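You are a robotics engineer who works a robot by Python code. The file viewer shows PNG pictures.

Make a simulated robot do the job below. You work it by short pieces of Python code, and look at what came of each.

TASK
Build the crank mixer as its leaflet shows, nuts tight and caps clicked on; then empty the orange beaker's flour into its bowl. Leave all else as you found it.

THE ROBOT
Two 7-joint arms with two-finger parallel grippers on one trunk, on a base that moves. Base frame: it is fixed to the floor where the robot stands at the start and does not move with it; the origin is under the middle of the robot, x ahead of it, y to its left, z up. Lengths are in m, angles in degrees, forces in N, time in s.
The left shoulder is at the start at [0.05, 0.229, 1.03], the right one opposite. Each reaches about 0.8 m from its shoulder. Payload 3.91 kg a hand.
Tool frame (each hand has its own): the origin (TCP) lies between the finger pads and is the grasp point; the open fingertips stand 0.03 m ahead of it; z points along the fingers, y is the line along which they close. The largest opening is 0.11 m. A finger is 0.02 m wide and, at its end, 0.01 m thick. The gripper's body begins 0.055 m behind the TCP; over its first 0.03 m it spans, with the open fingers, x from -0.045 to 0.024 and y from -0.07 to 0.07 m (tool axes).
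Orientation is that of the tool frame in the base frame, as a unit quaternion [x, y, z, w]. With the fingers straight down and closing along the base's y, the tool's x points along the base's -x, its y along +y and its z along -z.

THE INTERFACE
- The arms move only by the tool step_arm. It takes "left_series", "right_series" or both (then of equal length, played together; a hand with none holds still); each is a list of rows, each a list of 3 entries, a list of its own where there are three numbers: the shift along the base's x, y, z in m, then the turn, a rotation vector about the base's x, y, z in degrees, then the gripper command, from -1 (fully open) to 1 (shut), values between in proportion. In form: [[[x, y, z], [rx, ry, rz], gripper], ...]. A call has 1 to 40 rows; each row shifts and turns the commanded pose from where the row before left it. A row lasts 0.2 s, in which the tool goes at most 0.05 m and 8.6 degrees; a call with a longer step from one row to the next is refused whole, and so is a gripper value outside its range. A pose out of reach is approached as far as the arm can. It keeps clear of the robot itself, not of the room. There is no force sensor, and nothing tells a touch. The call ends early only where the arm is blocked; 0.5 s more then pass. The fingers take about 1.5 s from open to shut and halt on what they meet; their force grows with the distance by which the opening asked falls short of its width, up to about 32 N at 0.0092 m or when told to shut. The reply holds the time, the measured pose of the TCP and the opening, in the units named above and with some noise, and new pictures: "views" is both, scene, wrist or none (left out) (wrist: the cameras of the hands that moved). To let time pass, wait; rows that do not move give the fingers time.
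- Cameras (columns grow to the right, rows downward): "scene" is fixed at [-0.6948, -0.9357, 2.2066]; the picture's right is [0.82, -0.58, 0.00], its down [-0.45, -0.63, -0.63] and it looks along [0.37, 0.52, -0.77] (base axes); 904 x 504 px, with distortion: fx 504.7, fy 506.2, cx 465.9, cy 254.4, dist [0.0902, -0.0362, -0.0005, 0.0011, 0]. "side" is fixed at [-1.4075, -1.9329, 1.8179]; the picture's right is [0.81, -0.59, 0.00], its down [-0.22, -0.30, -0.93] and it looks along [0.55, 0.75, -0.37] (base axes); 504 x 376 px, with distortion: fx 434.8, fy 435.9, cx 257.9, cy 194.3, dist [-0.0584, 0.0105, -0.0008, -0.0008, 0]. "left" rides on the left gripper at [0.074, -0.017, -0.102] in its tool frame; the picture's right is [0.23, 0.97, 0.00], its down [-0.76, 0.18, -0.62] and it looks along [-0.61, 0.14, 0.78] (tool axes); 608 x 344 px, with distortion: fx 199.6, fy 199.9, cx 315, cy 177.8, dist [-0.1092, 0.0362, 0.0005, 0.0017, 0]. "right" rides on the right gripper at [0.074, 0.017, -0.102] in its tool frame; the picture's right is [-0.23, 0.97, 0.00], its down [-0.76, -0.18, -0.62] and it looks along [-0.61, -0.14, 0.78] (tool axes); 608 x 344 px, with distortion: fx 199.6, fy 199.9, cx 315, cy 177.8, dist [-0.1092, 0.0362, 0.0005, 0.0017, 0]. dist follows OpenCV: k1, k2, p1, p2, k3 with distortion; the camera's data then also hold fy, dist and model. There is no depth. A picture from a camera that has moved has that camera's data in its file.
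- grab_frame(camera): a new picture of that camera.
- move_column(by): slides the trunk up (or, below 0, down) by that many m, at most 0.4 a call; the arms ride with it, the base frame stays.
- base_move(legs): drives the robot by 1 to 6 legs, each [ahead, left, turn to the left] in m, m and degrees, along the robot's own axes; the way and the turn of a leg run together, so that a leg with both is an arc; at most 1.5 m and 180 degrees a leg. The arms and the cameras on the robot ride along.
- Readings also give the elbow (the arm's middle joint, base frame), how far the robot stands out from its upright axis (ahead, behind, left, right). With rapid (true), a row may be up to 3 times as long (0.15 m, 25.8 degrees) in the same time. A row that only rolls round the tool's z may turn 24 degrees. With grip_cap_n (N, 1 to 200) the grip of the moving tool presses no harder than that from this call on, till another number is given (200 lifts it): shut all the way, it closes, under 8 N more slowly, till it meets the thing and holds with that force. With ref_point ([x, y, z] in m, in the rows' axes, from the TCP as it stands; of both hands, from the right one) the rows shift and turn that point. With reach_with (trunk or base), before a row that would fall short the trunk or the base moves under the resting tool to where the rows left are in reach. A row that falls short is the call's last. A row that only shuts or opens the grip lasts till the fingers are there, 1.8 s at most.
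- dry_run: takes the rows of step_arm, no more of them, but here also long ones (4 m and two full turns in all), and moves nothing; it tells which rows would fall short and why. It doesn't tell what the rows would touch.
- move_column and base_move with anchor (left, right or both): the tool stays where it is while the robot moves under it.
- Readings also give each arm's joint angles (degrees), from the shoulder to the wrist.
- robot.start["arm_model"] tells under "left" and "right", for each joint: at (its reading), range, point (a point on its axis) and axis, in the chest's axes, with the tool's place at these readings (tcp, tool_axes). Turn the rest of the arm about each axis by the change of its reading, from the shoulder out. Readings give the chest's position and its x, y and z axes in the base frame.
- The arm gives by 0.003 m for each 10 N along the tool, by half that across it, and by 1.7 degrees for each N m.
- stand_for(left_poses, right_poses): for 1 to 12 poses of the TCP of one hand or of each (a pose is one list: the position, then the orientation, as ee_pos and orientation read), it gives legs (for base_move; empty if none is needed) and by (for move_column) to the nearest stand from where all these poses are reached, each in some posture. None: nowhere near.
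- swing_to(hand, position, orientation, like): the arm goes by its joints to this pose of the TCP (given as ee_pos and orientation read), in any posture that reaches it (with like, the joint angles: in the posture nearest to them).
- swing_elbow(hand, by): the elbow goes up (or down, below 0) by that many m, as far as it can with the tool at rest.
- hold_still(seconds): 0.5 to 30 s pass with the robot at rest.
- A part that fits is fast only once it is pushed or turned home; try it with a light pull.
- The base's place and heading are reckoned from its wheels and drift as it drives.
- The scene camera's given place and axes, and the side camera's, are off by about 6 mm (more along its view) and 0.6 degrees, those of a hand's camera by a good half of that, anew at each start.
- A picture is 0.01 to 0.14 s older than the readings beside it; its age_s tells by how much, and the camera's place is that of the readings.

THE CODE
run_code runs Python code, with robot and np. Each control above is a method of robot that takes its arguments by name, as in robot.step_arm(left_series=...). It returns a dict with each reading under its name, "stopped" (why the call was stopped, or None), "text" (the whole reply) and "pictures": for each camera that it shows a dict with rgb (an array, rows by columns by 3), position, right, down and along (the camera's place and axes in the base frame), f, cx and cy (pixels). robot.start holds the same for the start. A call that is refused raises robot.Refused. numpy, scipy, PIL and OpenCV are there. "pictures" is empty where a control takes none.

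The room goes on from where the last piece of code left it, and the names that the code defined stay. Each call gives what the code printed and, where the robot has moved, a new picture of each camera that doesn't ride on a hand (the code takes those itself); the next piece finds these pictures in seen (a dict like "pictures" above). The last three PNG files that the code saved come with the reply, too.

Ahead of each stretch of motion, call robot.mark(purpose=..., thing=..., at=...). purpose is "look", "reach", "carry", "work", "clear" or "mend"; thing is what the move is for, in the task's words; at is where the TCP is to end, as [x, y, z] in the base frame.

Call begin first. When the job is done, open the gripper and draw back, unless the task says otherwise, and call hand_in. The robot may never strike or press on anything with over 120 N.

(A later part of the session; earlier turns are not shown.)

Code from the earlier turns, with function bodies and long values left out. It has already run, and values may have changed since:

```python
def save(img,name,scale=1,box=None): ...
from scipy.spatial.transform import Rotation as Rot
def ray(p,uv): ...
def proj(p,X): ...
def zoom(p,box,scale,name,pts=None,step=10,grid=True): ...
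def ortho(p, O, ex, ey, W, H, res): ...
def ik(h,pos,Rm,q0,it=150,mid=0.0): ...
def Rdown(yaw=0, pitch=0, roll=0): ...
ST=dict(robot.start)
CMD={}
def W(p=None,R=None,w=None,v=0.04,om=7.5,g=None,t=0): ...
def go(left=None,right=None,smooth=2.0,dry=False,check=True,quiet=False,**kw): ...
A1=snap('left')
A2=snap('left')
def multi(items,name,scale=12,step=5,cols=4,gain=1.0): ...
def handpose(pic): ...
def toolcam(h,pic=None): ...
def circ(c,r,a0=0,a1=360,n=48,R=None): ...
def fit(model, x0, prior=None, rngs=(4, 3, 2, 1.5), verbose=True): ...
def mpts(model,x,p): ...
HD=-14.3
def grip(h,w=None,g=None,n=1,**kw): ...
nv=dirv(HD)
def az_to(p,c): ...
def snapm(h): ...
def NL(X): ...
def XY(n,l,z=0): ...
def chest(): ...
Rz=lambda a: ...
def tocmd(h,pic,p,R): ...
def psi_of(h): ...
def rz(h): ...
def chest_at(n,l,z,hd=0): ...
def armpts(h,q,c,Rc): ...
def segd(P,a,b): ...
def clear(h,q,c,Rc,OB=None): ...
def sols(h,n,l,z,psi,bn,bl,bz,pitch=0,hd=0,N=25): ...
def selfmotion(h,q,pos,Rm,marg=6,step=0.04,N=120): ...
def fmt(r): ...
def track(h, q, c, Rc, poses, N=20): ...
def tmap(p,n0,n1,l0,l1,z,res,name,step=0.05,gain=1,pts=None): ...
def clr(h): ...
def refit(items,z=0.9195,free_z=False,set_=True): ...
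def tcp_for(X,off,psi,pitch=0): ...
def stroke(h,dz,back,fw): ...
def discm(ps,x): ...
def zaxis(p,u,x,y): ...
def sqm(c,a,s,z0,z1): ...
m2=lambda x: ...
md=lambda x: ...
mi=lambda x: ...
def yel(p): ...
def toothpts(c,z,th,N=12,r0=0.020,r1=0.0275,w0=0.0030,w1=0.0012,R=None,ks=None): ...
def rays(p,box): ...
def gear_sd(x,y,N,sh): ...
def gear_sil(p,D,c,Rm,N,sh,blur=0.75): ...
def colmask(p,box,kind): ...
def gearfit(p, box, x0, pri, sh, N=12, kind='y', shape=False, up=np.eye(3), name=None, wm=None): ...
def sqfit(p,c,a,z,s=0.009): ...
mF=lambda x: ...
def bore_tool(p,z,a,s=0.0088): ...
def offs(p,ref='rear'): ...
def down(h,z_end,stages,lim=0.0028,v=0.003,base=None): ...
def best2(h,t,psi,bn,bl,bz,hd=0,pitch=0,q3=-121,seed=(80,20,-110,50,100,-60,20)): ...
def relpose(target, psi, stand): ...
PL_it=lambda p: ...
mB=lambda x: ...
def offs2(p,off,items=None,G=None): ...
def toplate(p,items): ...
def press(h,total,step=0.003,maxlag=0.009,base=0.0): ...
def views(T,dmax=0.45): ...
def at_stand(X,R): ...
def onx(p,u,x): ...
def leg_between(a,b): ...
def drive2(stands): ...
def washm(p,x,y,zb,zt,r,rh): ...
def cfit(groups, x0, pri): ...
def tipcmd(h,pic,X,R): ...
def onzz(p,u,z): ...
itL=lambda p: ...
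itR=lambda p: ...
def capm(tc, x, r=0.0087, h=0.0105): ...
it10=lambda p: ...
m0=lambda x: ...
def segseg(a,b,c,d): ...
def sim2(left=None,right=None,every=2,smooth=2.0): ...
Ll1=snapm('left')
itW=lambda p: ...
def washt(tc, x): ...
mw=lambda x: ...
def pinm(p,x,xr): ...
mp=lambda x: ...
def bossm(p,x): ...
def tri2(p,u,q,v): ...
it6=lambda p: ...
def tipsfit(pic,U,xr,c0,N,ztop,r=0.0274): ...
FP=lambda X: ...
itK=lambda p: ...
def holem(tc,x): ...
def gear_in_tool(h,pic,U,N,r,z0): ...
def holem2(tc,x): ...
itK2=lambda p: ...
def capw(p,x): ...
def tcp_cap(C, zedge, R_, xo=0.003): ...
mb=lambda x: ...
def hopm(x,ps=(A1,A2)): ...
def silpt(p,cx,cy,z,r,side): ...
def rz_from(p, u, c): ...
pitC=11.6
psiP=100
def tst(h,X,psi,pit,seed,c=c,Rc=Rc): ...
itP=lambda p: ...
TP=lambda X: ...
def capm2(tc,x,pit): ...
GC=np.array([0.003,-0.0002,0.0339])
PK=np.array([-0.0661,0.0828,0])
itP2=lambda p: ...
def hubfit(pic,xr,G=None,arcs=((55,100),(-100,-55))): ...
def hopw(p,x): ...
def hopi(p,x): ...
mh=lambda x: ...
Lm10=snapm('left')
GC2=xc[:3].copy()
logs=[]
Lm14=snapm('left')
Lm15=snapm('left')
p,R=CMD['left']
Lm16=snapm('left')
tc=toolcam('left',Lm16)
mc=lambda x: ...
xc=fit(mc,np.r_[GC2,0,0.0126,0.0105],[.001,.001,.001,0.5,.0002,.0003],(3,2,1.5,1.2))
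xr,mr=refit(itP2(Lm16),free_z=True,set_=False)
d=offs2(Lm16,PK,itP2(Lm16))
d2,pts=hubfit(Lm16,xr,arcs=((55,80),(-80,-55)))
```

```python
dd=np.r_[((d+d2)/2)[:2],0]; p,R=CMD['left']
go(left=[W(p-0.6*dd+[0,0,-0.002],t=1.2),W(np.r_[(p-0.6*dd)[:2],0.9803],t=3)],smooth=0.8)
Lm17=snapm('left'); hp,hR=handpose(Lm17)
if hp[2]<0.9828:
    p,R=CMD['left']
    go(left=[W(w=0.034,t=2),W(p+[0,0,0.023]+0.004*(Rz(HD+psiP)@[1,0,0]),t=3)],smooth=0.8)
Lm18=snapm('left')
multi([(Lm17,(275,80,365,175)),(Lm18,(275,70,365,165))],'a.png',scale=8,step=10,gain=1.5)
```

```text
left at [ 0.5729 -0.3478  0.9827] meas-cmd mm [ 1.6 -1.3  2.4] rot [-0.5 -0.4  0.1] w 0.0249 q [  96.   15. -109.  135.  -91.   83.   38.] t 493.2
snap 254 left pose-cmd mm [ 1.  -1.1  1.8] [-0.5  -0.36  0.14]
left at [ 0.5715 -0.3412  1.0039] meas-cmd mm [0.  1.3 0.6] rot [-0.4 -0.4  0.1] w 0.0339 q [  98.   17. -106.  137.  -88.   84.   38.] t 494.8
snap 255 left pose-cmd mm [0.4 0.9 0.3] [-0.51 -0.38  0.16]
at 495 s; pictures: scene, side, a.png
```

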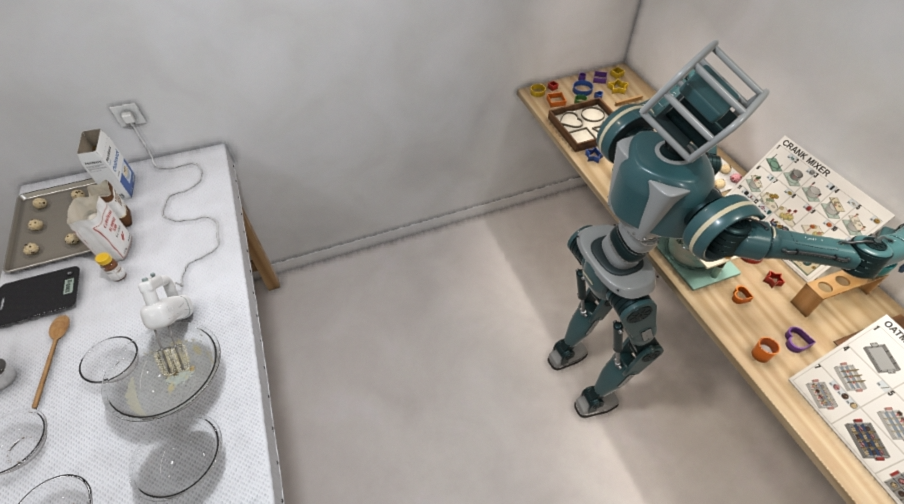

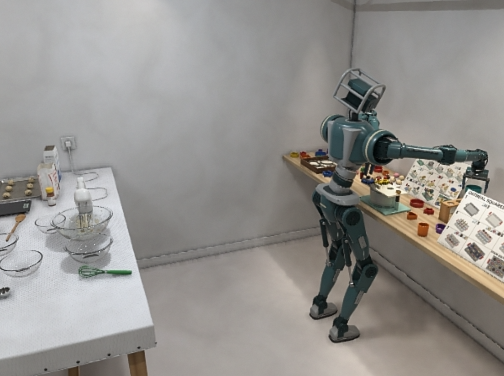

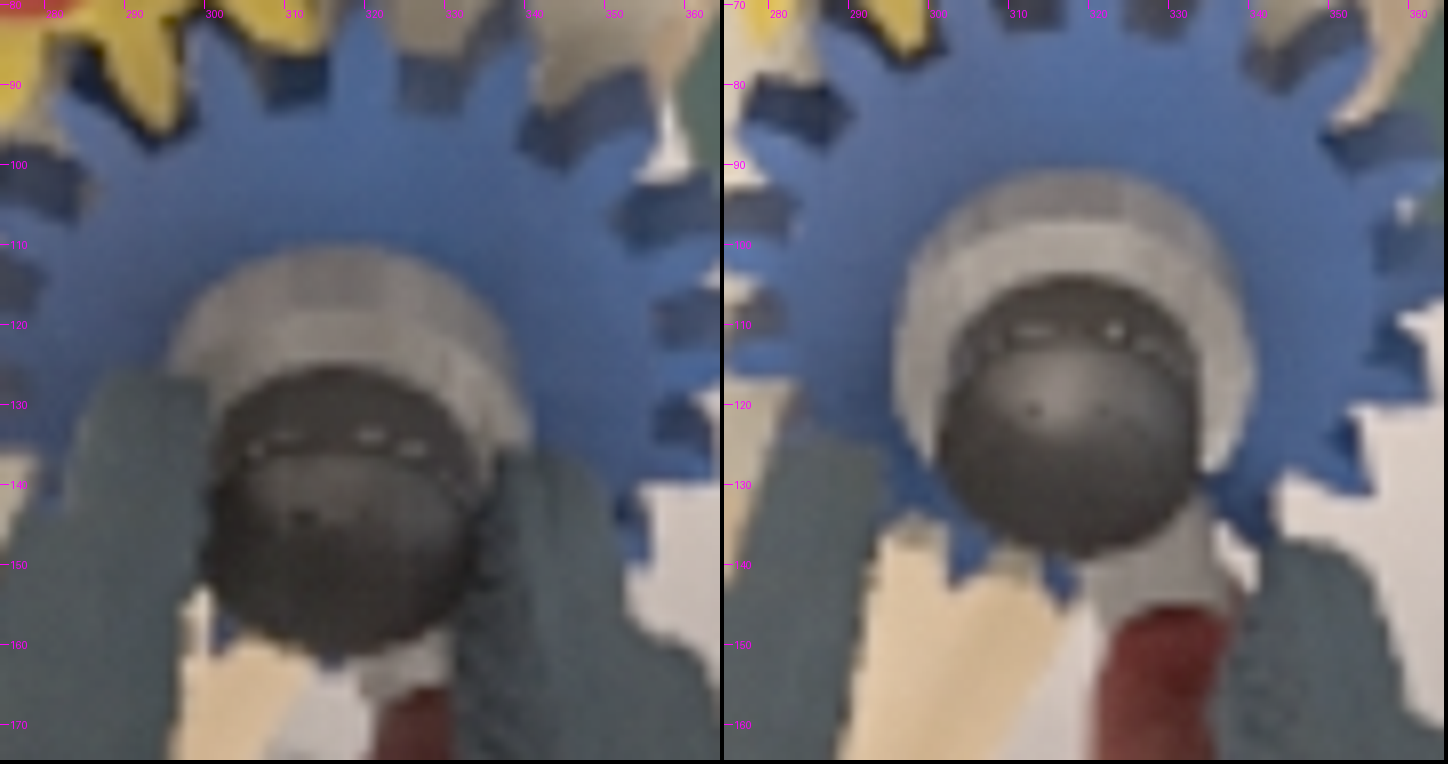

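```python
def capgap(pic,its=itP2):
    xr,_=refit(its(pic),free_z=True,set_=False); P=np.r_[xr[:2],0]+Rz(xr[2])@PK; zt=xr[3]+0.031
    def m(x):
        a=az_to(pic,[x[0],x[1],0])
        return [(pic,circ([x[0],x[1],zt],0.018,a+a0,a+a1,10)) for a0,a1 in((55,100),(-100,-55))]+[(pic,circ([x[0],x[1],zt],0.018,a-40,a+40,10)),(pic,circ([x[0],x[1],zt-0.0098],0.018,a-45,a+45,12)),
               (pic,circ([x[0],x[1],zt+x[2]],0.0126,a-60,a+60,14)),(pic,circ([x[0],x[1],zt+x[3]],0.0126,a+125,a+235,14))]
    x=fit(m,[P[0],P[1],0.001,0.0115],[.002,.002,.003,.003],(2.5,2,1.5)); return x,zt,mpts(m,x,pic)
xq,zt,pts=capgap(Lm18); zoom(Lm18,(285,80,350,150),12,'a.png',pts,step=5)
R_=Rdown(HD+psiP,pitC)
pt=np.r_[xq[:2],zt+0.018]-R_@[0.0085,0,0.03]
pc,Rc_=tocmd('left',Lm18,pt,R_); Rc_=CMD['left'][1]
robot.mark(purpose='work',thing='black cap',at=[float(v) for v in pt+[0,0,-0.004]])
go(left=[W(np.r_[pc[:2],CMD['left'][0][2]],g=1,t=3),W(pc,t=1.5)],smooth=0.8)
Lm19=snapm('left'); hp,hR=handpose(Lm19); e=hp+hR@[0.0085,0,0.03]; print('edge-cap mm',((e-np.r_[xq[:2],zt])*1000).round(1))
zoom(Lm19,(270,80,365,170),10,'b.png',step=10)
```

```text
fit [  0.6178  -0.4374 -13.7005   0.9192] sd mm [  0.1    0.28 140.74   0.29] n 120 med px 0.13
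shift NL mm [-0.6  0.1] hd -0.41 z 0.9192
fit [ 0.5728 -0.3418  0.0003  0.0123] sd mm [0.08 0.09 0.3  0.23] n 70 med px 0.14
left at [ 0.5746 -0.3386  0.9995] meas-cmd mm [2.1 1.8 0.4] rot [-0.2  0.1  0.2] w 0.0004 q [  98.   17. -107.  137.  -88.   84.   37.] t 497.2
snap 256 left pose-cmd mm [2.3 1.1 0.2] [-0.18  0.13  0.16]
edge-cap mm [ 1.6  0.4 17.9]
at 497 s; pictures: scene, side, a.png, b.png
```

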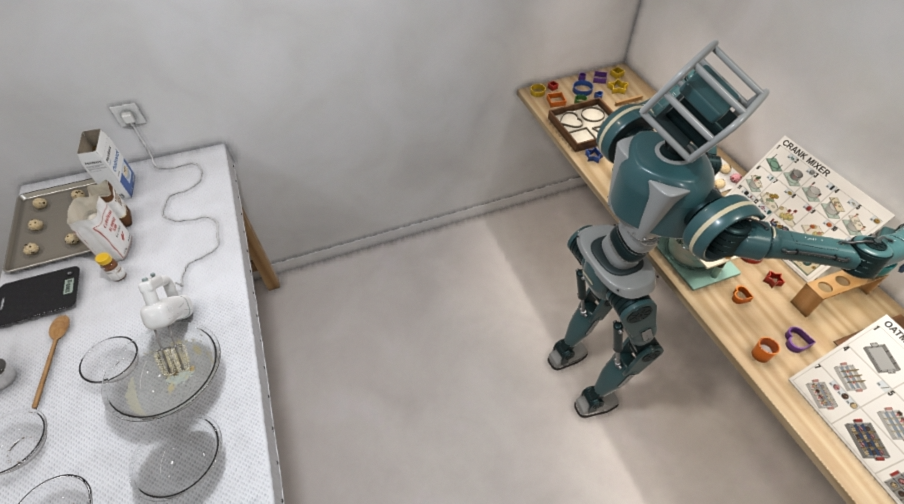

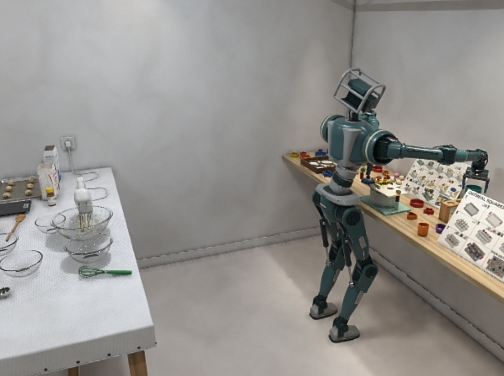

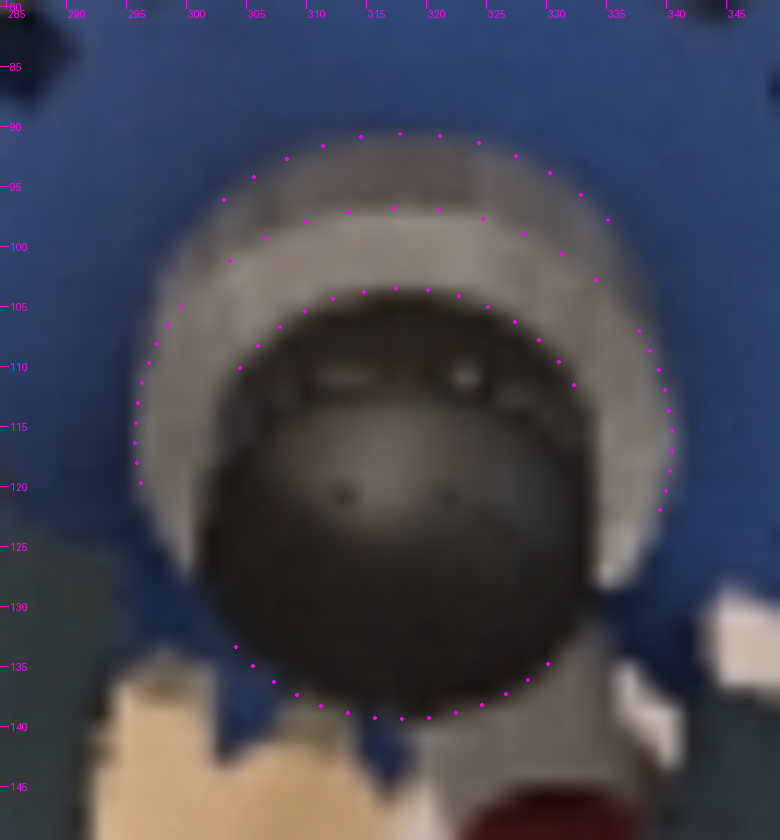

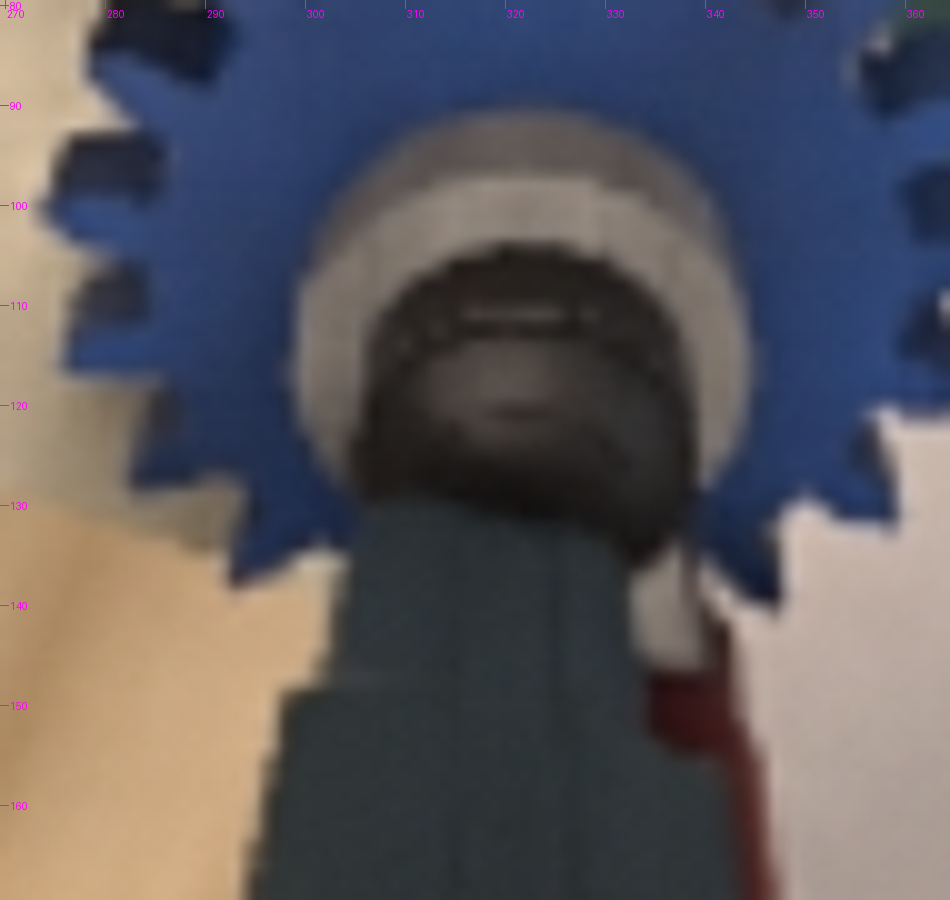

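```python
p,R=CMD['left']
go(left=[W(p-0.0013*nv+[0,0,-0.003],t=1.5)],smooth=0.6)
logs=[]
for k in range(7):
    pic=snapm('left'); hp,hR=handpose(pic); lag=hp[2]-CMD['left'][0][2]-0.0005
    xr_,_=refit(itP2(pic),free_z=True,set_=False); logs.append((pic,hp[2],lag)); print('>>> z %.4f lag %.1f over plate %.1f'%(hp[2],lag*1000,(hp[2]-xr_[3]-0.0311)*1000))
    if lag>0.0105 or k==6: break
    p,R=CMD['left']; go(left=[W(p+[0,0,-0.003],t=1)],smooth=0.2,quiet=True,check=False)
multi([(l_[0],(285,80,355,150)) for l_ in logs],'a.png',scale=6,step=10,gain=1.4,cols=4)
```

```text
left at [ 0.573  -0.3391  0.9969] meas-cmd mm [1.7 1.  0.8] rot [-0.2 -0.1 -0. ] w 0.0004 q [  99.   17. -108.  137.  -88.   83.   37.] t 498.2
snap 257 left pose-cmd mm [1.4 0.6 2. ] [-0.26 -0.09  0.08]
fit [  0.6172  -0.4387 -13.2662   0.9197] sd mm [  0.1    0.27 136.71   0.26] n 119 med px 0.13
shift NL mm [-0.8 -1.3] hd 0.03 z 0.9197
>>> z 0.9981 lag 1.5 over plate 47.3
snap 258 left pose-cmd mm [1.5 0.8 3.7] [-0.2  -0.31  0.26]
fit [  0.6178  -0.4379 -13.3382   0.919 ] sd mm [  0.1    0.28 139.32   0.27] n 120 med px 0.13
shift NL mm [-0.4 -0.4] hd -0.04 z 0.919
>>> z 0.9968 lag 3.2 over plate 46.7
snap 259 left pose-cmd mm [1.4 0.7 6.6] [-0.07 -0.42  0.2 ]
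fit [  0.6179  -0.4385 -13.114    0.9196] sd mm [  0.1    0.27 137.34   0.26] n 119 med px 0.12
shift NL mm [-0.2 -1. ] hd 0.18 z 0.9196
>>> z 0.9967 lag 6.1 over plate 46.0
snap 260 left pose-cmd mm [1.1 0.9 9.5] [-0.26 -0.54  0.18]
fit [  0.6176  -0.4382 -13.2767   0.9192] sd mm [  0.09   0.27 137.56   0.26] n 119 med px 0.13
shift NL mm [-0.5 -0.7] hd 0.02 z 0.9192
>>> z 0.9966 lag 9.0 over plate 46.3
snap 261 left pose-cmd mm [ 1.1  0.9 12.5] [-0.33 -0.58  0.15]
fit [  0.6176  -0.4376 -13.4864   0.9189] sd mm [  0.1    0.27 138.68   0.27] n 119 med px 0.13
shift NL mm [-0.7 -0.1] hd -0.19 z 0.9189
>>> z 0.9966 lag 12.0 over plate 46.6
at 501 s; pictures: scene, side, a.png
```

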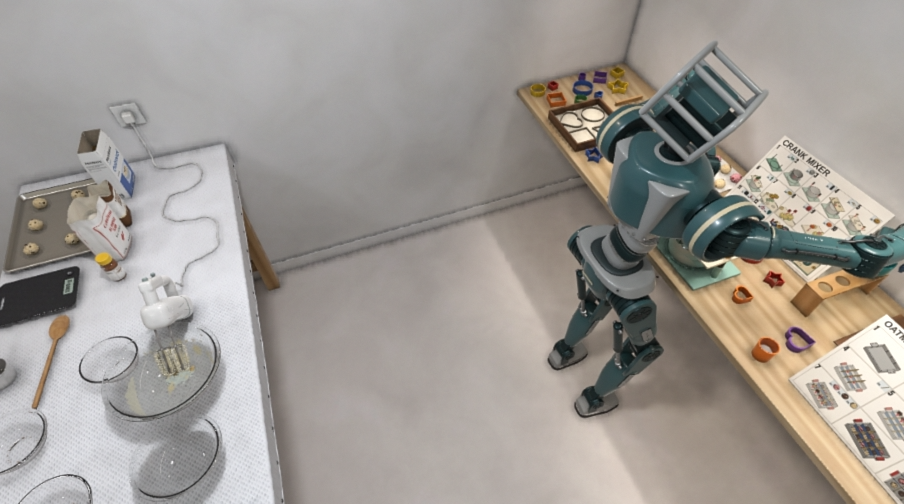

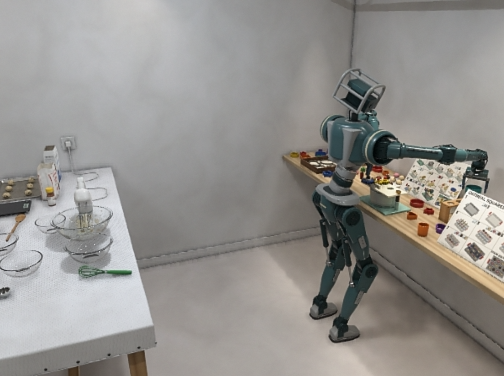

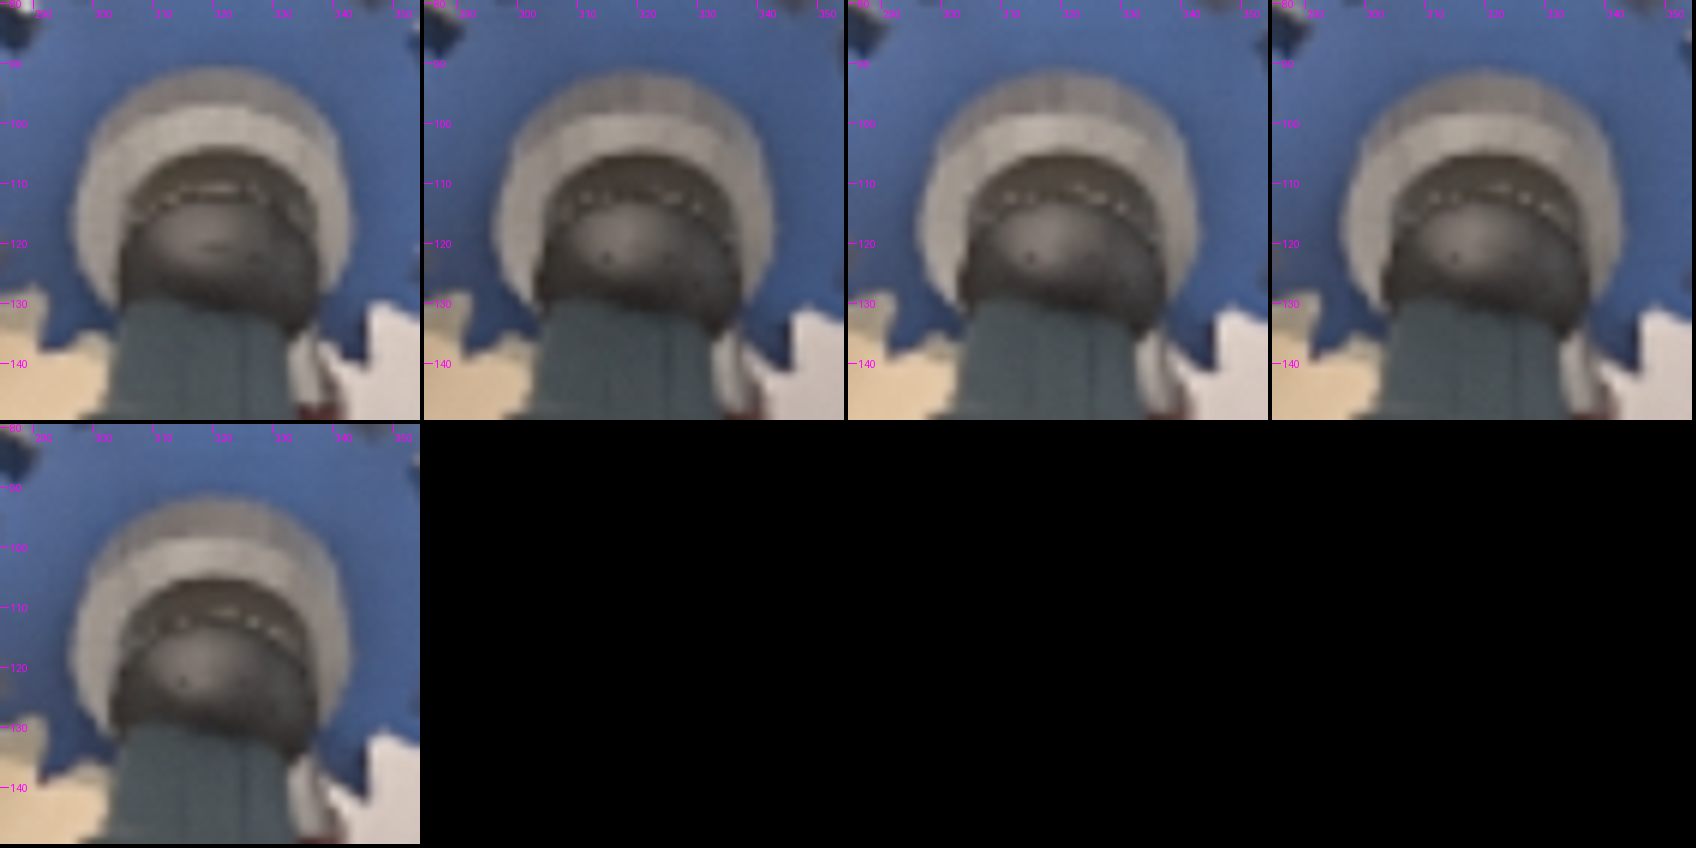

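```python
p,R=CMD['left']
pg=np.r_[xq[:2],zt+0.0003]-R@GC; pg=pg-np.array([0.0012,0.0005,0.001])
go(left=[W(np.r_[p[:2],1.0005],t=2),W(np.r_[p[:2],1.002],w=0.034,t=2.5),W(np.r_[pg[:2],0.999],t=1.2),W(pg,t=2.5)],smooth=0.8)
Lm20=snapm('left'); hp,hR=handpose(Lm20); print('cap bottom in tool',hR.T@(np.r_[xq[:2],zt+0.0003]-hp))
grip('left',g=1,grip_cap_n=4)
Lm21=snapm('left')
p,R=CMD['left']
go(left=[W(p+[0,0,0.0055],t=3)],smooth=0.6)
Lm22=snapm('left')
multi([(Lm20,(275,85,365,175)),(Lm21,(275,85,365,175)),(Lm22,(275,85,365,175))],'a.png',scale=6,step=10,gain=1.4)
```

```text
left at [ 0.5733 -0.3463  0.983 ] meas-cmd mm [ 1.9  0.2 -0.3] rot [-0.3 -0.1  0.3] w 0.0339 q [  96.   15. -109.  135.  -90.   82.   38.] t 503.5
snap 262 left pose-cmd mm [ 2.6  0.2 -0.3] [-0.31 -0.18  0.26]
cap bottom in tool [0.0023 0.0014 0.0328]
left at [ 0.5729 -0.3463  0.9832] meas-cmd mm [ 1.5  0.2 -0.1] rot [-0.3 -0.1  0.3] w 0.0256 q [  96.   15. -109.  135.  -90.   82.   38.] t 504.7
snap 263 left pose-cmd mm [ 2.2  0.2 -0. ] [-0.32 -0.16  0.26]
left at [ 0.5713 -0.3463  0.9872] meas-cmd mm [-0.1  0.2 -1.6] rot [-0.4 -0.1  0.1] w 0.0256 q [  97.   15. -109.  136.  -90.   83.   38.] t 505.7
snap 264 left pose-cmd mm [ 0.3 -0.  -1.3] [-0.43 -0.24  0.14]
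at 506 s; pictures: scene, side, a.png
```

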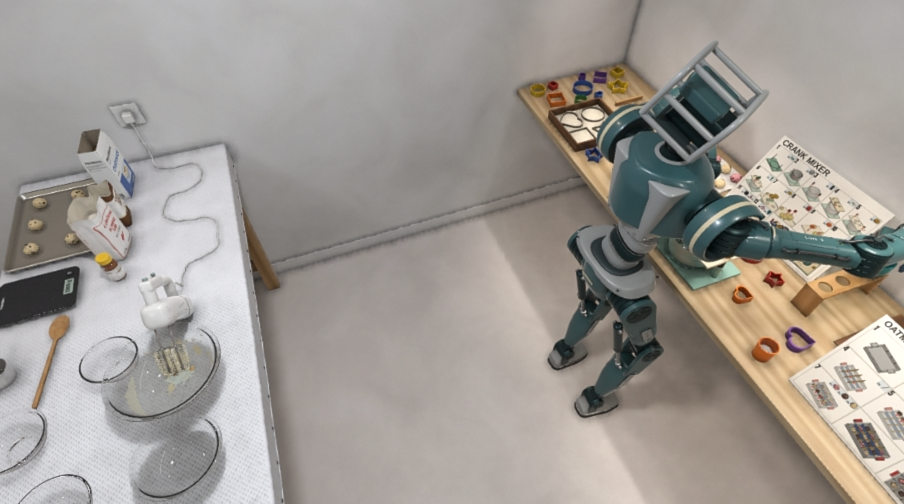

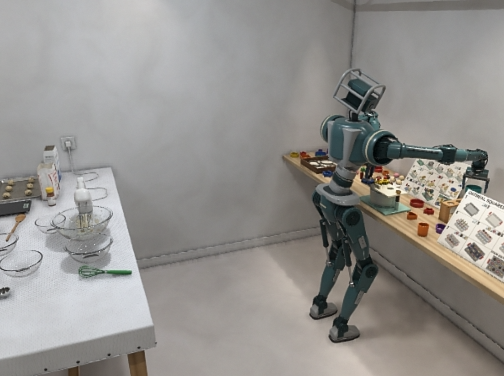

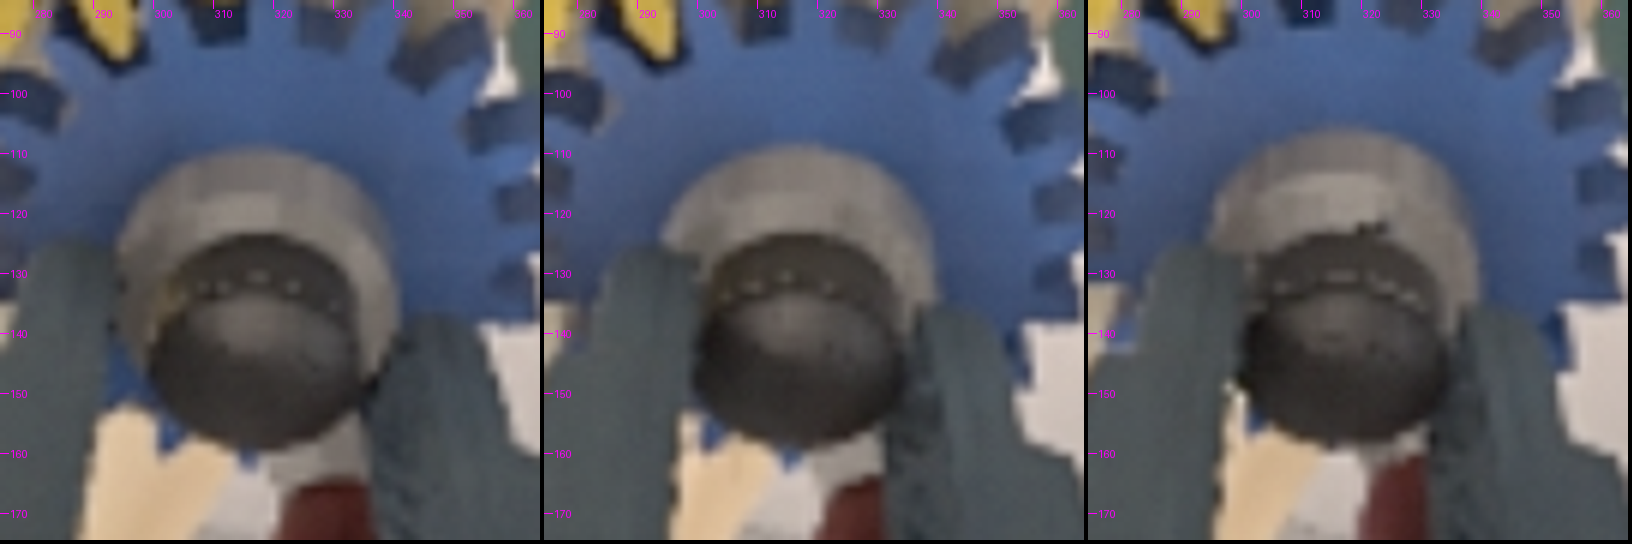

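```python
c,Rc=chest(); q0=np.array(ST['left_joint angles'],float); R0=CMD['left'][1]
P0=XY(PK[0],PK[1],0.94); tcl=toolcam('left',Lm22); MK=Lm22['mask']
print(MK.dtype,MK.shape,MK[200,320],MK[50,320])
box=np.array([P0+[0.026*np.cos(a),0.026*np.sin(a),z] for a in np.radians(np.arange(0,360,45)) for z in(-0.02,0.02)])
OBS=[(XY(-0.093,0.116,0.975),0.008),(XY(-0.093,0.116,0.96),0.008),(XY(-0.066,0.083,0.95),0.02),(XY(0.024,0.039,0.955),0.012),(XY(-0.024,0.039,0.955),0.012),(XY(0,0.118,0.932),0.015)]
HP=np.array([[0,0,0.035],[0.01,0.023,0.03],[0.01,-0.023,0.03],[-0.01,0.023,0.03],[-0.01,-0.023,0.03],[0.024,0.06,-0.055],[0.024,-0.06,-0.055],[0.1,-0.017,-0.102],[0.085,-0.017,-0.08]])
cands=[]
camt=np.array(tcl['position'])
for az in range(-10,75,10):
  for dist in(0.13,0.15,0.17):
    for el in(10,14):
      C=P0+dist*(np.cos(np.radians(el))*(Rz(HD+az)@[1,0,0])+[0,0,np.sin(np.radians(el))])
      for dps in range(-60,61,10):
        for pit in range(20,61,5):
          R_=Rdown(HD+az+180+dps,pit); p_=C-R_@camt
          Xt=(box-p_)@R_
          if ((Xt-camt)@np.array(tcl['along'])).min()<0.03: continue
          U=proj(tcl,Xt).reshape(-1,2)
          if U[:,0].min()<40 or U[:,0].max()>570 or U[:,1].min()<10 or U[:,1].max()>300: continue
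          uu=U.round().astype(int)
          bad=(uu[:,1]>178+(uu[:,0]-170)*0.14)&(uu[:,0]>120)&(uu[:,0]<500)|((uu[:,0]>255)&(uu[:,0]<385)&(uu[:,1]>118))|(uu[:,1]>235)
          if bad.any(): continue
          H_=p_+HP@R_.T
          if H_[:,2].min()<0.942: continue
          cl=min(np.linalg.norm(H_-o,axis=1).min()-r for o,r in OBS)
          if cl<0.018: continue
          cands.append((np.degrees(np.linalg.norm(Rot.from_matrix(R_@R0.T).as_rotvec()))+dist*200+el,az,dist,el,dps,pit,cl,p_,R_,U.mean(0)))
cands.sort(key=lambda t:t[0]); print(len(cands)); shown=0
for t in cands[:200]:
    q,e1,e2=ik('left',Rc.T@(t[7]-c),Rc.T@t[8],q0,150)
    if e1<0.001 and abs(q[5])<108 and q[3]<139:
        print(np.round(t[:7],3),NL(t[7]).round(3),t[9].round(0),q.round(0)); shown+=1
        if shown>11: break
```

```text
bool (344, 608) False True
114
[ 90.669 -10.      0.17   14.    -50.     50.      0.025] [0.019 0.152 0.97 ] [490. 150.] [  98.   10. -125.  103.  -67.  101.   24.]
[ 91.106 -10.      0.17   10.    -50.     55.      0.027] [0.021 0.152 0.969] [494. 154.] [  97.    7. -127.   99.  -64.  103.   23.]
[ 91.929 -10.      0.13   14.    -40.     55.      0.025] [-0.036  0.144  0.971] [447. 133.] [  94.   11. -124.  107.  -59.  100.   38.]
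[ 95.106 -10.      0.17   14.    -50.     55.      0.032] [0.018 0.153 0.98 ] [499. 135.] [  99.    7. -127.  101.  -63.  103.   23.]
[ 95.929 -10.      0.15   14.    -40.     55.      0.025] [-0.017  0.141  0.976] [447. 133.] [  96.   10. -124.  103.  -58.  101.   34.]
[ 95.929 -10.      0.17   10.    -40.     55.      0.018] [0.005 0.137 0.969] [443. 150.] [  95.    8. -124.   98.  -59.  103.   31.]
[ 95.929   0.      0.17   10.    -50.     55.      0.039] [0.007 0.166 0.969] [494. 154.] [  96.   13. -126.  101.  -62.  103.   29.]
[ 96.      0.      0.17   14.    -50.     50.      0.037] [0.005 0.166 0.97 ] [490. 150.] [  96.   16. -124.  105.  -64.  100.   31.]
[ 96.019 -10.      0.13   14.    -40.     60.      0.028] [-0.036  0.144  0.982] [455. 116.] [  95.    8. -125.  105.  -55.  103.   37.]
[ 98.006   0.      0.13   14.    -40.     55.      0.025] [-0.047  0.149  0.971] [447. 133.] [  92.   17. -121.  108.  -57.   99.   44.]
[ 99.929 -10.      0.17   14.    -40.     55.      0.026] [0.002 0.138 0.98 ] [446. 133.] [  97.    9. -124.   99.  -58.  103.   31.]
[ 99.929   0.      0.17   14.    -50.     55.      0.044] [0.005 0.166 0.98 ] [499. 135.] [  98.   13. -126.  102.  -60.  103.   30.]
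at 506 s; pictures: none, as the robot has not moved
```

```python
az,dist,el,dps,pit=-2,0.145,14,-43,53
C=P0+dist*(np.cos(np.radians(el))*(Rz(HD+az)@[1,0,0])+[0,0,np.sin(np.radians(el))])
RL_=Rdown(HD+az+180+dps,pit); pL_=C-RL_@camt; print(NL(pL_),NL(C),NL(pL_+HP@RL_.T).round(3) if False else [NL(x).round(3) for x in pL_+HP@RL_.T])
p,R=CMD['left']
wl=[W(t=1),W(p+[0,0,0.035],v=0.02),W(pL_+[0,0,0.04],RL_),W(pL_,v=0.015)]
sim2(wl,None,every=2); go(left=wl,dry=True)
```

```text
[-0.0263  0.1529  0.9701] [0.0745 0.0779 0.9751] [array([-0.046,  0.173,  0.949]), array([-0.055,  0.149,  0.944]), array([-0.023,  0.182,  0.944]), array([-0.064,  0.158,  0.96 ]), array([-0.031,  0.19 ,  0.96 ]), array([-0.027,  0.069,  0.984]), array([0.057, 0.154, 0.984]), array([0.086, 0.065, 0.952]), array([0.067, 0.084, 0.95 ])]
0 L [-0.067  0.078  0.989] [  98.   15. -109.  135.  -89.   82.   37.] R [ 0.356 -0.322  0.99 ] [ 85.  38. -91.  50.  95. -73. -23.] d 0.298 leaf 0.57 0.18 0.0 0.0
2 L [-0.067  0.078  0.993] [ 100.   14. -109.  136.  -87.   81.   37.] R [ 0.356 -0.322  0.99 ] [ 81.  38. -82.  50.  89. -76. -23.] d 0.296 leaf 0.57 0.17 0.0 0.0
4 L [-0.065  0.081  1.019] [ 104.   15. -107.  135.  -80.   82.   36.] R [ 0.356 -0.322  0.99 ] [ 79.  37. -78.  50.  86. -77. -23.] d 0.290 leaf 0.58 0.17 0.0 0.0
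6 L [-0.055  0.1    1.02 ] [ 105.   15. -110.  129.  -71.   85.   36.] R [ 0.356 -0.322  0.99 ] [ 78.  37. -76.  50.  84. -78. -23.] d 0.318 leaf 0.56 0.16 0.0 0.0
8 L [-0.044  0.12   1.016] [ 104.   15. -115.  122.  -64.   90.   36.] R [ 0.356 -0.322  0.99 ] [ 78.  37. -75.  50.  83. -79. -23.] d 0.353 leaf 0.55 0.16 0.0 0.0
10 L [-0.033  0.14   1.012] [ 103.   15. -120.  115.  -58.   96.   37.] R [ 0.356 -0.322  0.99 ] [ 78.  37. -74.  50.  83. -79. -23.] d 0.383 leaf 0.54 0.16 0.0 0.0
12 L [-0.026  0.153  0.999] [  99.   15. -122.  109.  -56.  100.   38.] R [ 0.356 -0.322  0.99 ] [ 77.  37. -74.  50.  82. -79. -23.] d 0.409 leaf 0.55 0.16 0.0 0.0
14 L [-0.026  0.153  0.974] [  95.   15. -123.  107.  -59.   99.   38.] R [ 0.356 -0.322  0.99 ] [ 77.  37. -74.  50.  82. -79. -23.] d 0.416 leaf 0.54 0.16 0.0 0.0
15 L [-0.026  0.153  0.97 ] [  94.   15. -123.  107.  -60.   99.   39.] R [ 0.356 -0.322  0.99 ] [ 77.  37. -74.  50.  82. -79. -23.] d 0.417 leaf 0.54 0.16 0.0 0.0
15 rows; every row is in reach
at 506 s; pictures: scene, side
```

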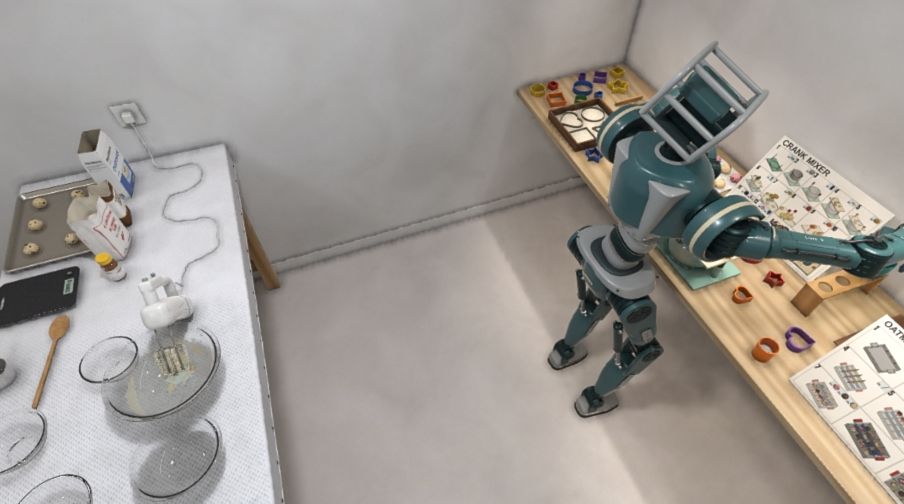

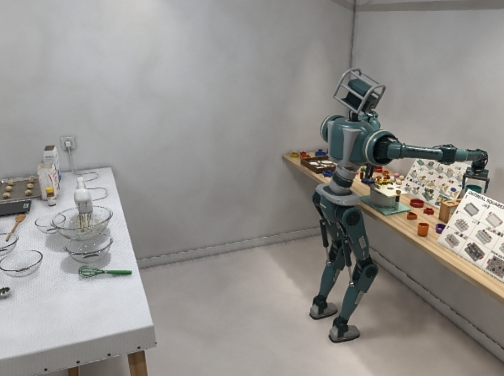

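```python
wl[-1]=W(pL_+[0,0,0.004],v=0.015)
robot.mark(purpose='look',thing='crank and blue gear on the pin',at=[float(v) for v in pL_+[0,0,0.004]])
go(left=wl,grip_cap_n=200)
Ls1=snapm('left'); save(Ls1['rgb'],'a.png',2)
u=proj(Ls1,P0).ravel().round().astype(int); print(u)
zoom(Ls1,(u[0]-85,u[1]-60,u[0]+85,u[1]+70),8,'b.png',step=10)
```

```text
left at [ 0.6287 -0.2811  0.9742] meas-cmd mm [0.8 1.7 0.1] rot [ 0.1 -0.5 -0.1] w 0.0248 q [  92.   17. -120.  107.  -62.  102.   41.] t 509.0
snap 265 left pose-cmd mm [1.2 0.4 0.6] [ 0.06 -0.62 -0.14]
[458 135]
at 509 s; pictures: scene, side, a.png, b.png
```

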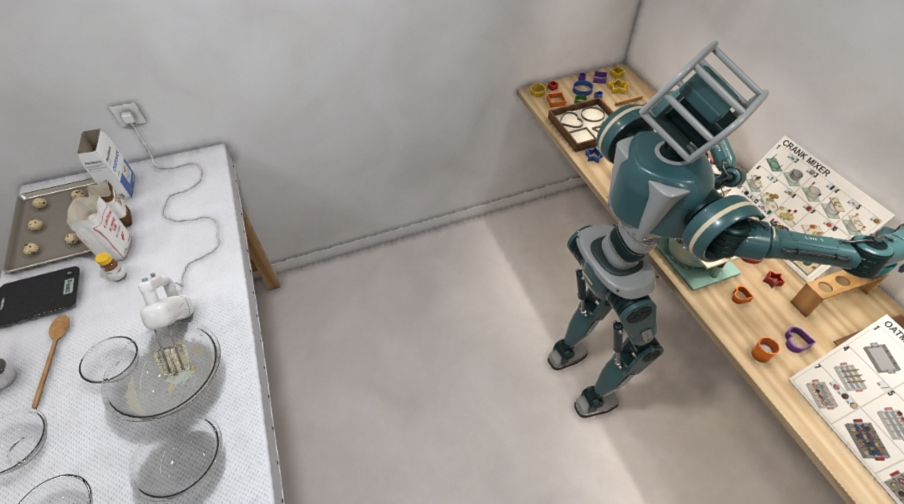

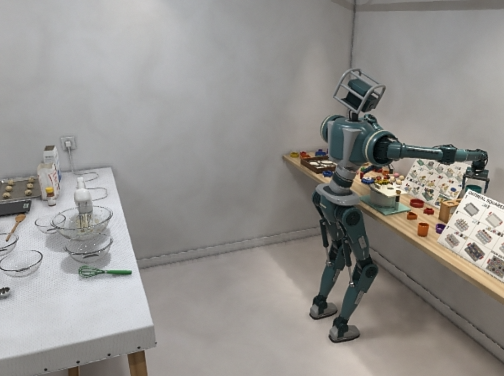

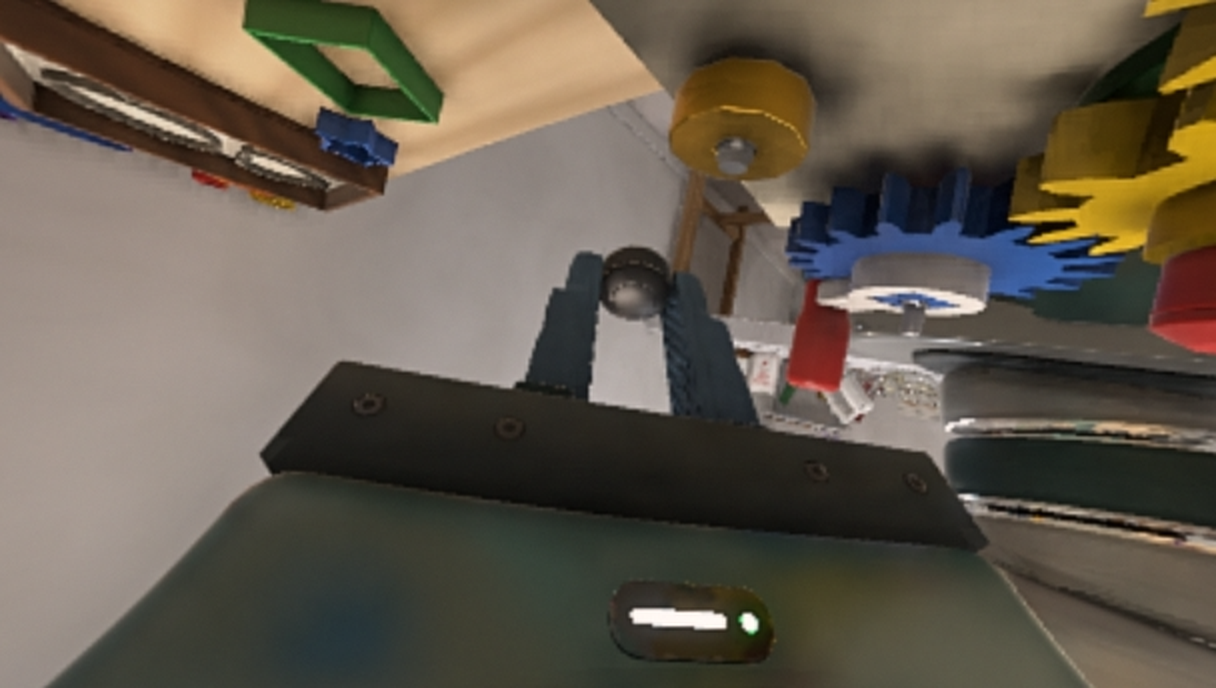

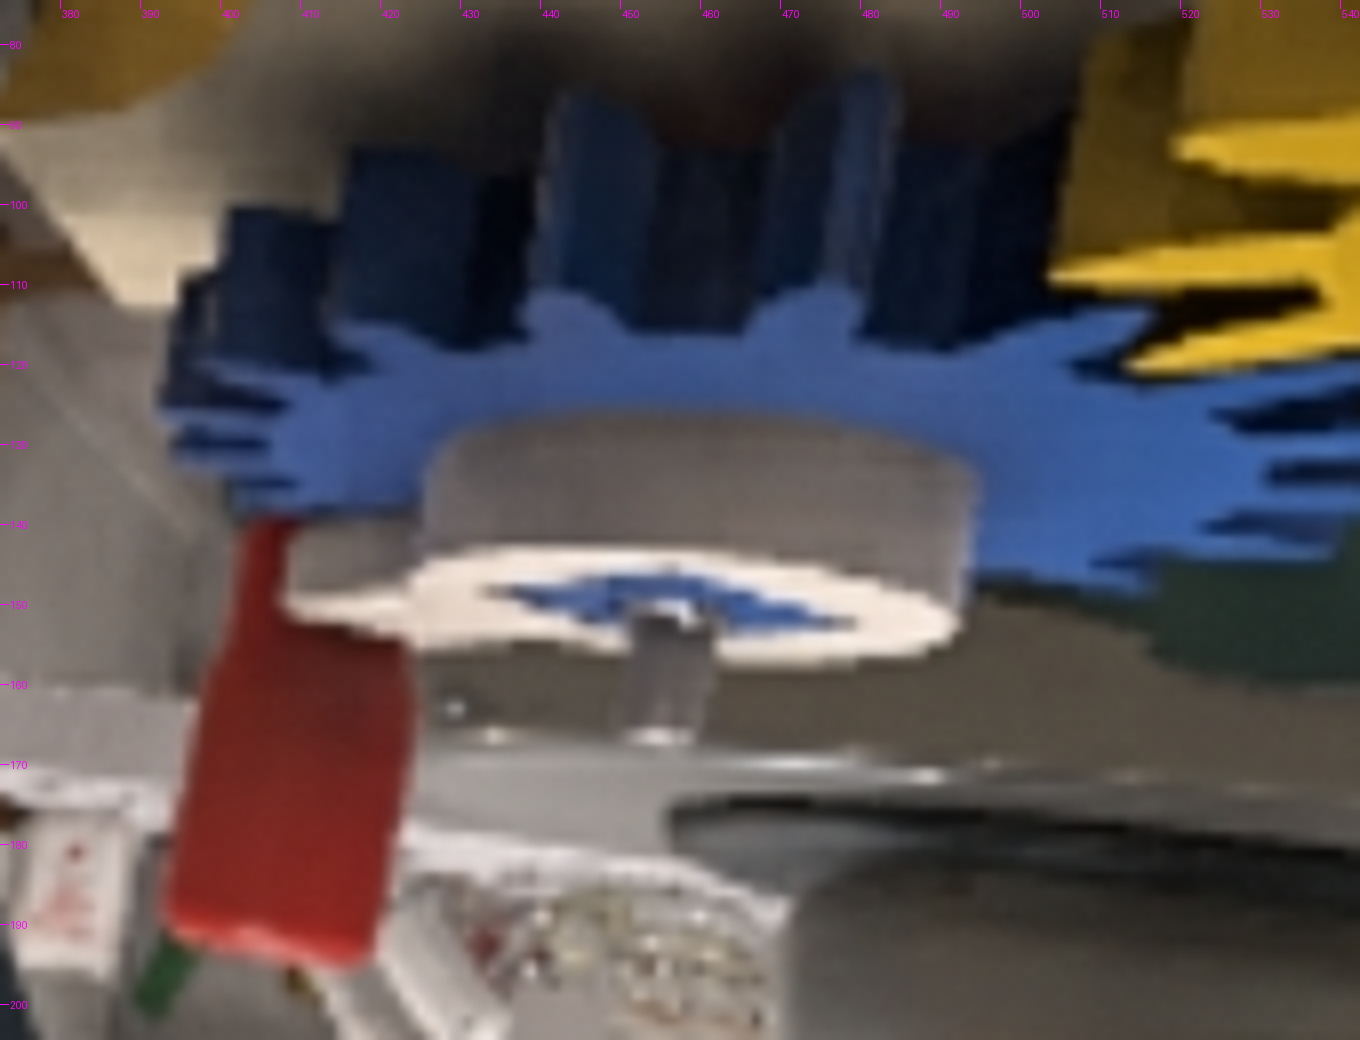

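```python
Cc=np.array(Ls1['position']); v_=P0-Cc; v_[2]=0; v_/=np.linalg.norm(v_); s_=np.cross(v_,[0,0,1.0])
# picture on the upright plane through the pin
img=ortho(Ls1,np.r_[P0[:2],0.985]-0.085*s_,s_,np.array([0,0,-1.0]),0.15,0.085,0.0001)
save(np.clip(255*(img/255.)**(1/1.5),0,255).astype(np.uint8),'a.png')
def h_on_cyl(p,u,c,r,far=False):
    d=ray(p,u); o=np.array(p['position']); a=d[:2]@d[:2]; b=2*(o[:2]-c[:2])@d[:2]; cc=(o[:2]-c[:2])@(o[:2]-c[:2])-r*r; D=max(b*b-4*a*cc,0); t=(-b+(1 if far else -1)*np.sqrt(D))/(2*a); return (o+t*d)[2]
for nm,u,r in(('tooth top',(477,110.3),0.0395),('tooth bottom',(480.5,83),0.0395),('tooth2 top',(441.5,110.6),0.0395),('tooth2 bot',(444,85.5),0.0395),('root top',(458,116),0.0312),('root bottom',(460,92),0.0312),('hub bottom',(456,125.5),0.0175),('hub top',(454,142.3),0.0175),('pin at boss',(457,151),0.003),('pin tip',(454.5,165.7),0.003)):
    print(nm,round(h_on_cyl(Ls1,u,P0,r),4))
print('hub top far',h_on_cyl(Ls1,(465,157.5),P0,0.0175,True))
SFw=XY(-0.024,0.0395,0); SRw=XY(0.0241,0.0393,0); NLw=XY(0,0.118,0)
print('front yellow tip top',h_on_cyl(Ls1,(513,120.3),SFw,0.0276), h_on_cyl(Ls1,(503.5,108.7),SFw,0.0276),'bottom',h_on_cyl(Ls1,(507.5,81),SFw,0.0276))
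print('nut bottom',h_on_cyl(Ls1,(375,29),NLw,0.0145),'stud',rz_from(Ls1,(367.5,80),NLw))
```

```text
tooth top 0.94
tooth bottom 0.9278
tooth2 top 0.9399
tooth2 bot 0.9275
root top 0.9396
root bottom 0.9275
hub bottom 0.9398
hub top 0.9491
pin at boss 0.9506
pin tip 0.9595
hub top far 0.9502746285888019
front yellow tip top 0.9486160779981725 0.939601739679195 bottom 0.9280709407187249
nut bottom 0.9235507324655926 stud (np.float64(0.0012), np.float64(0.936))
at 509 s; pictures: a.png
```

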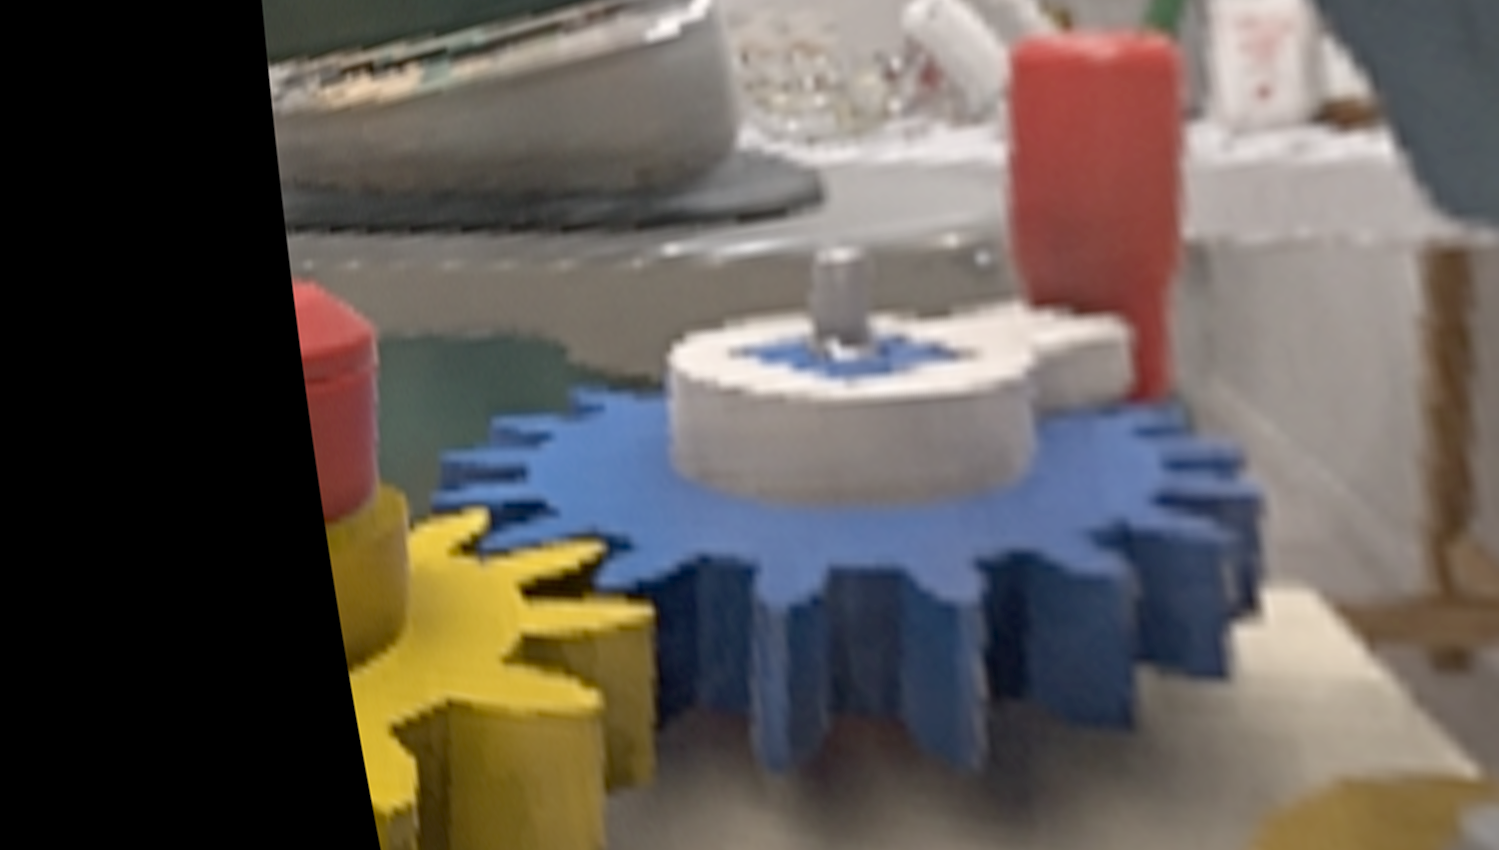

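```python
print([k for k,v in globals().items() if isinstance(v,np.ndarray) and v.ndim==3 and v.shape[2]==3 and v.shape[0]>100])
import os; print(sorted(os.listdir('.')))
save(A1['rgb'],'a.png',2.4); save(A2['rgb'],'b.png',2.4)
zoom(Ll1,(120,90,260,200),10,'c.png',step=20)
```

```text
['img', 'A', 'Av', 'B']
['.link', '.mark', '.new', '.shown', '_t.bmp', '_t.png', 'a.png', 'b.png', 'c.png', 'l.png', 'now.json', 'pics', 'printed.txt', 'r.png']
at 509 s; pictures: a.png, b.png, c.png
```

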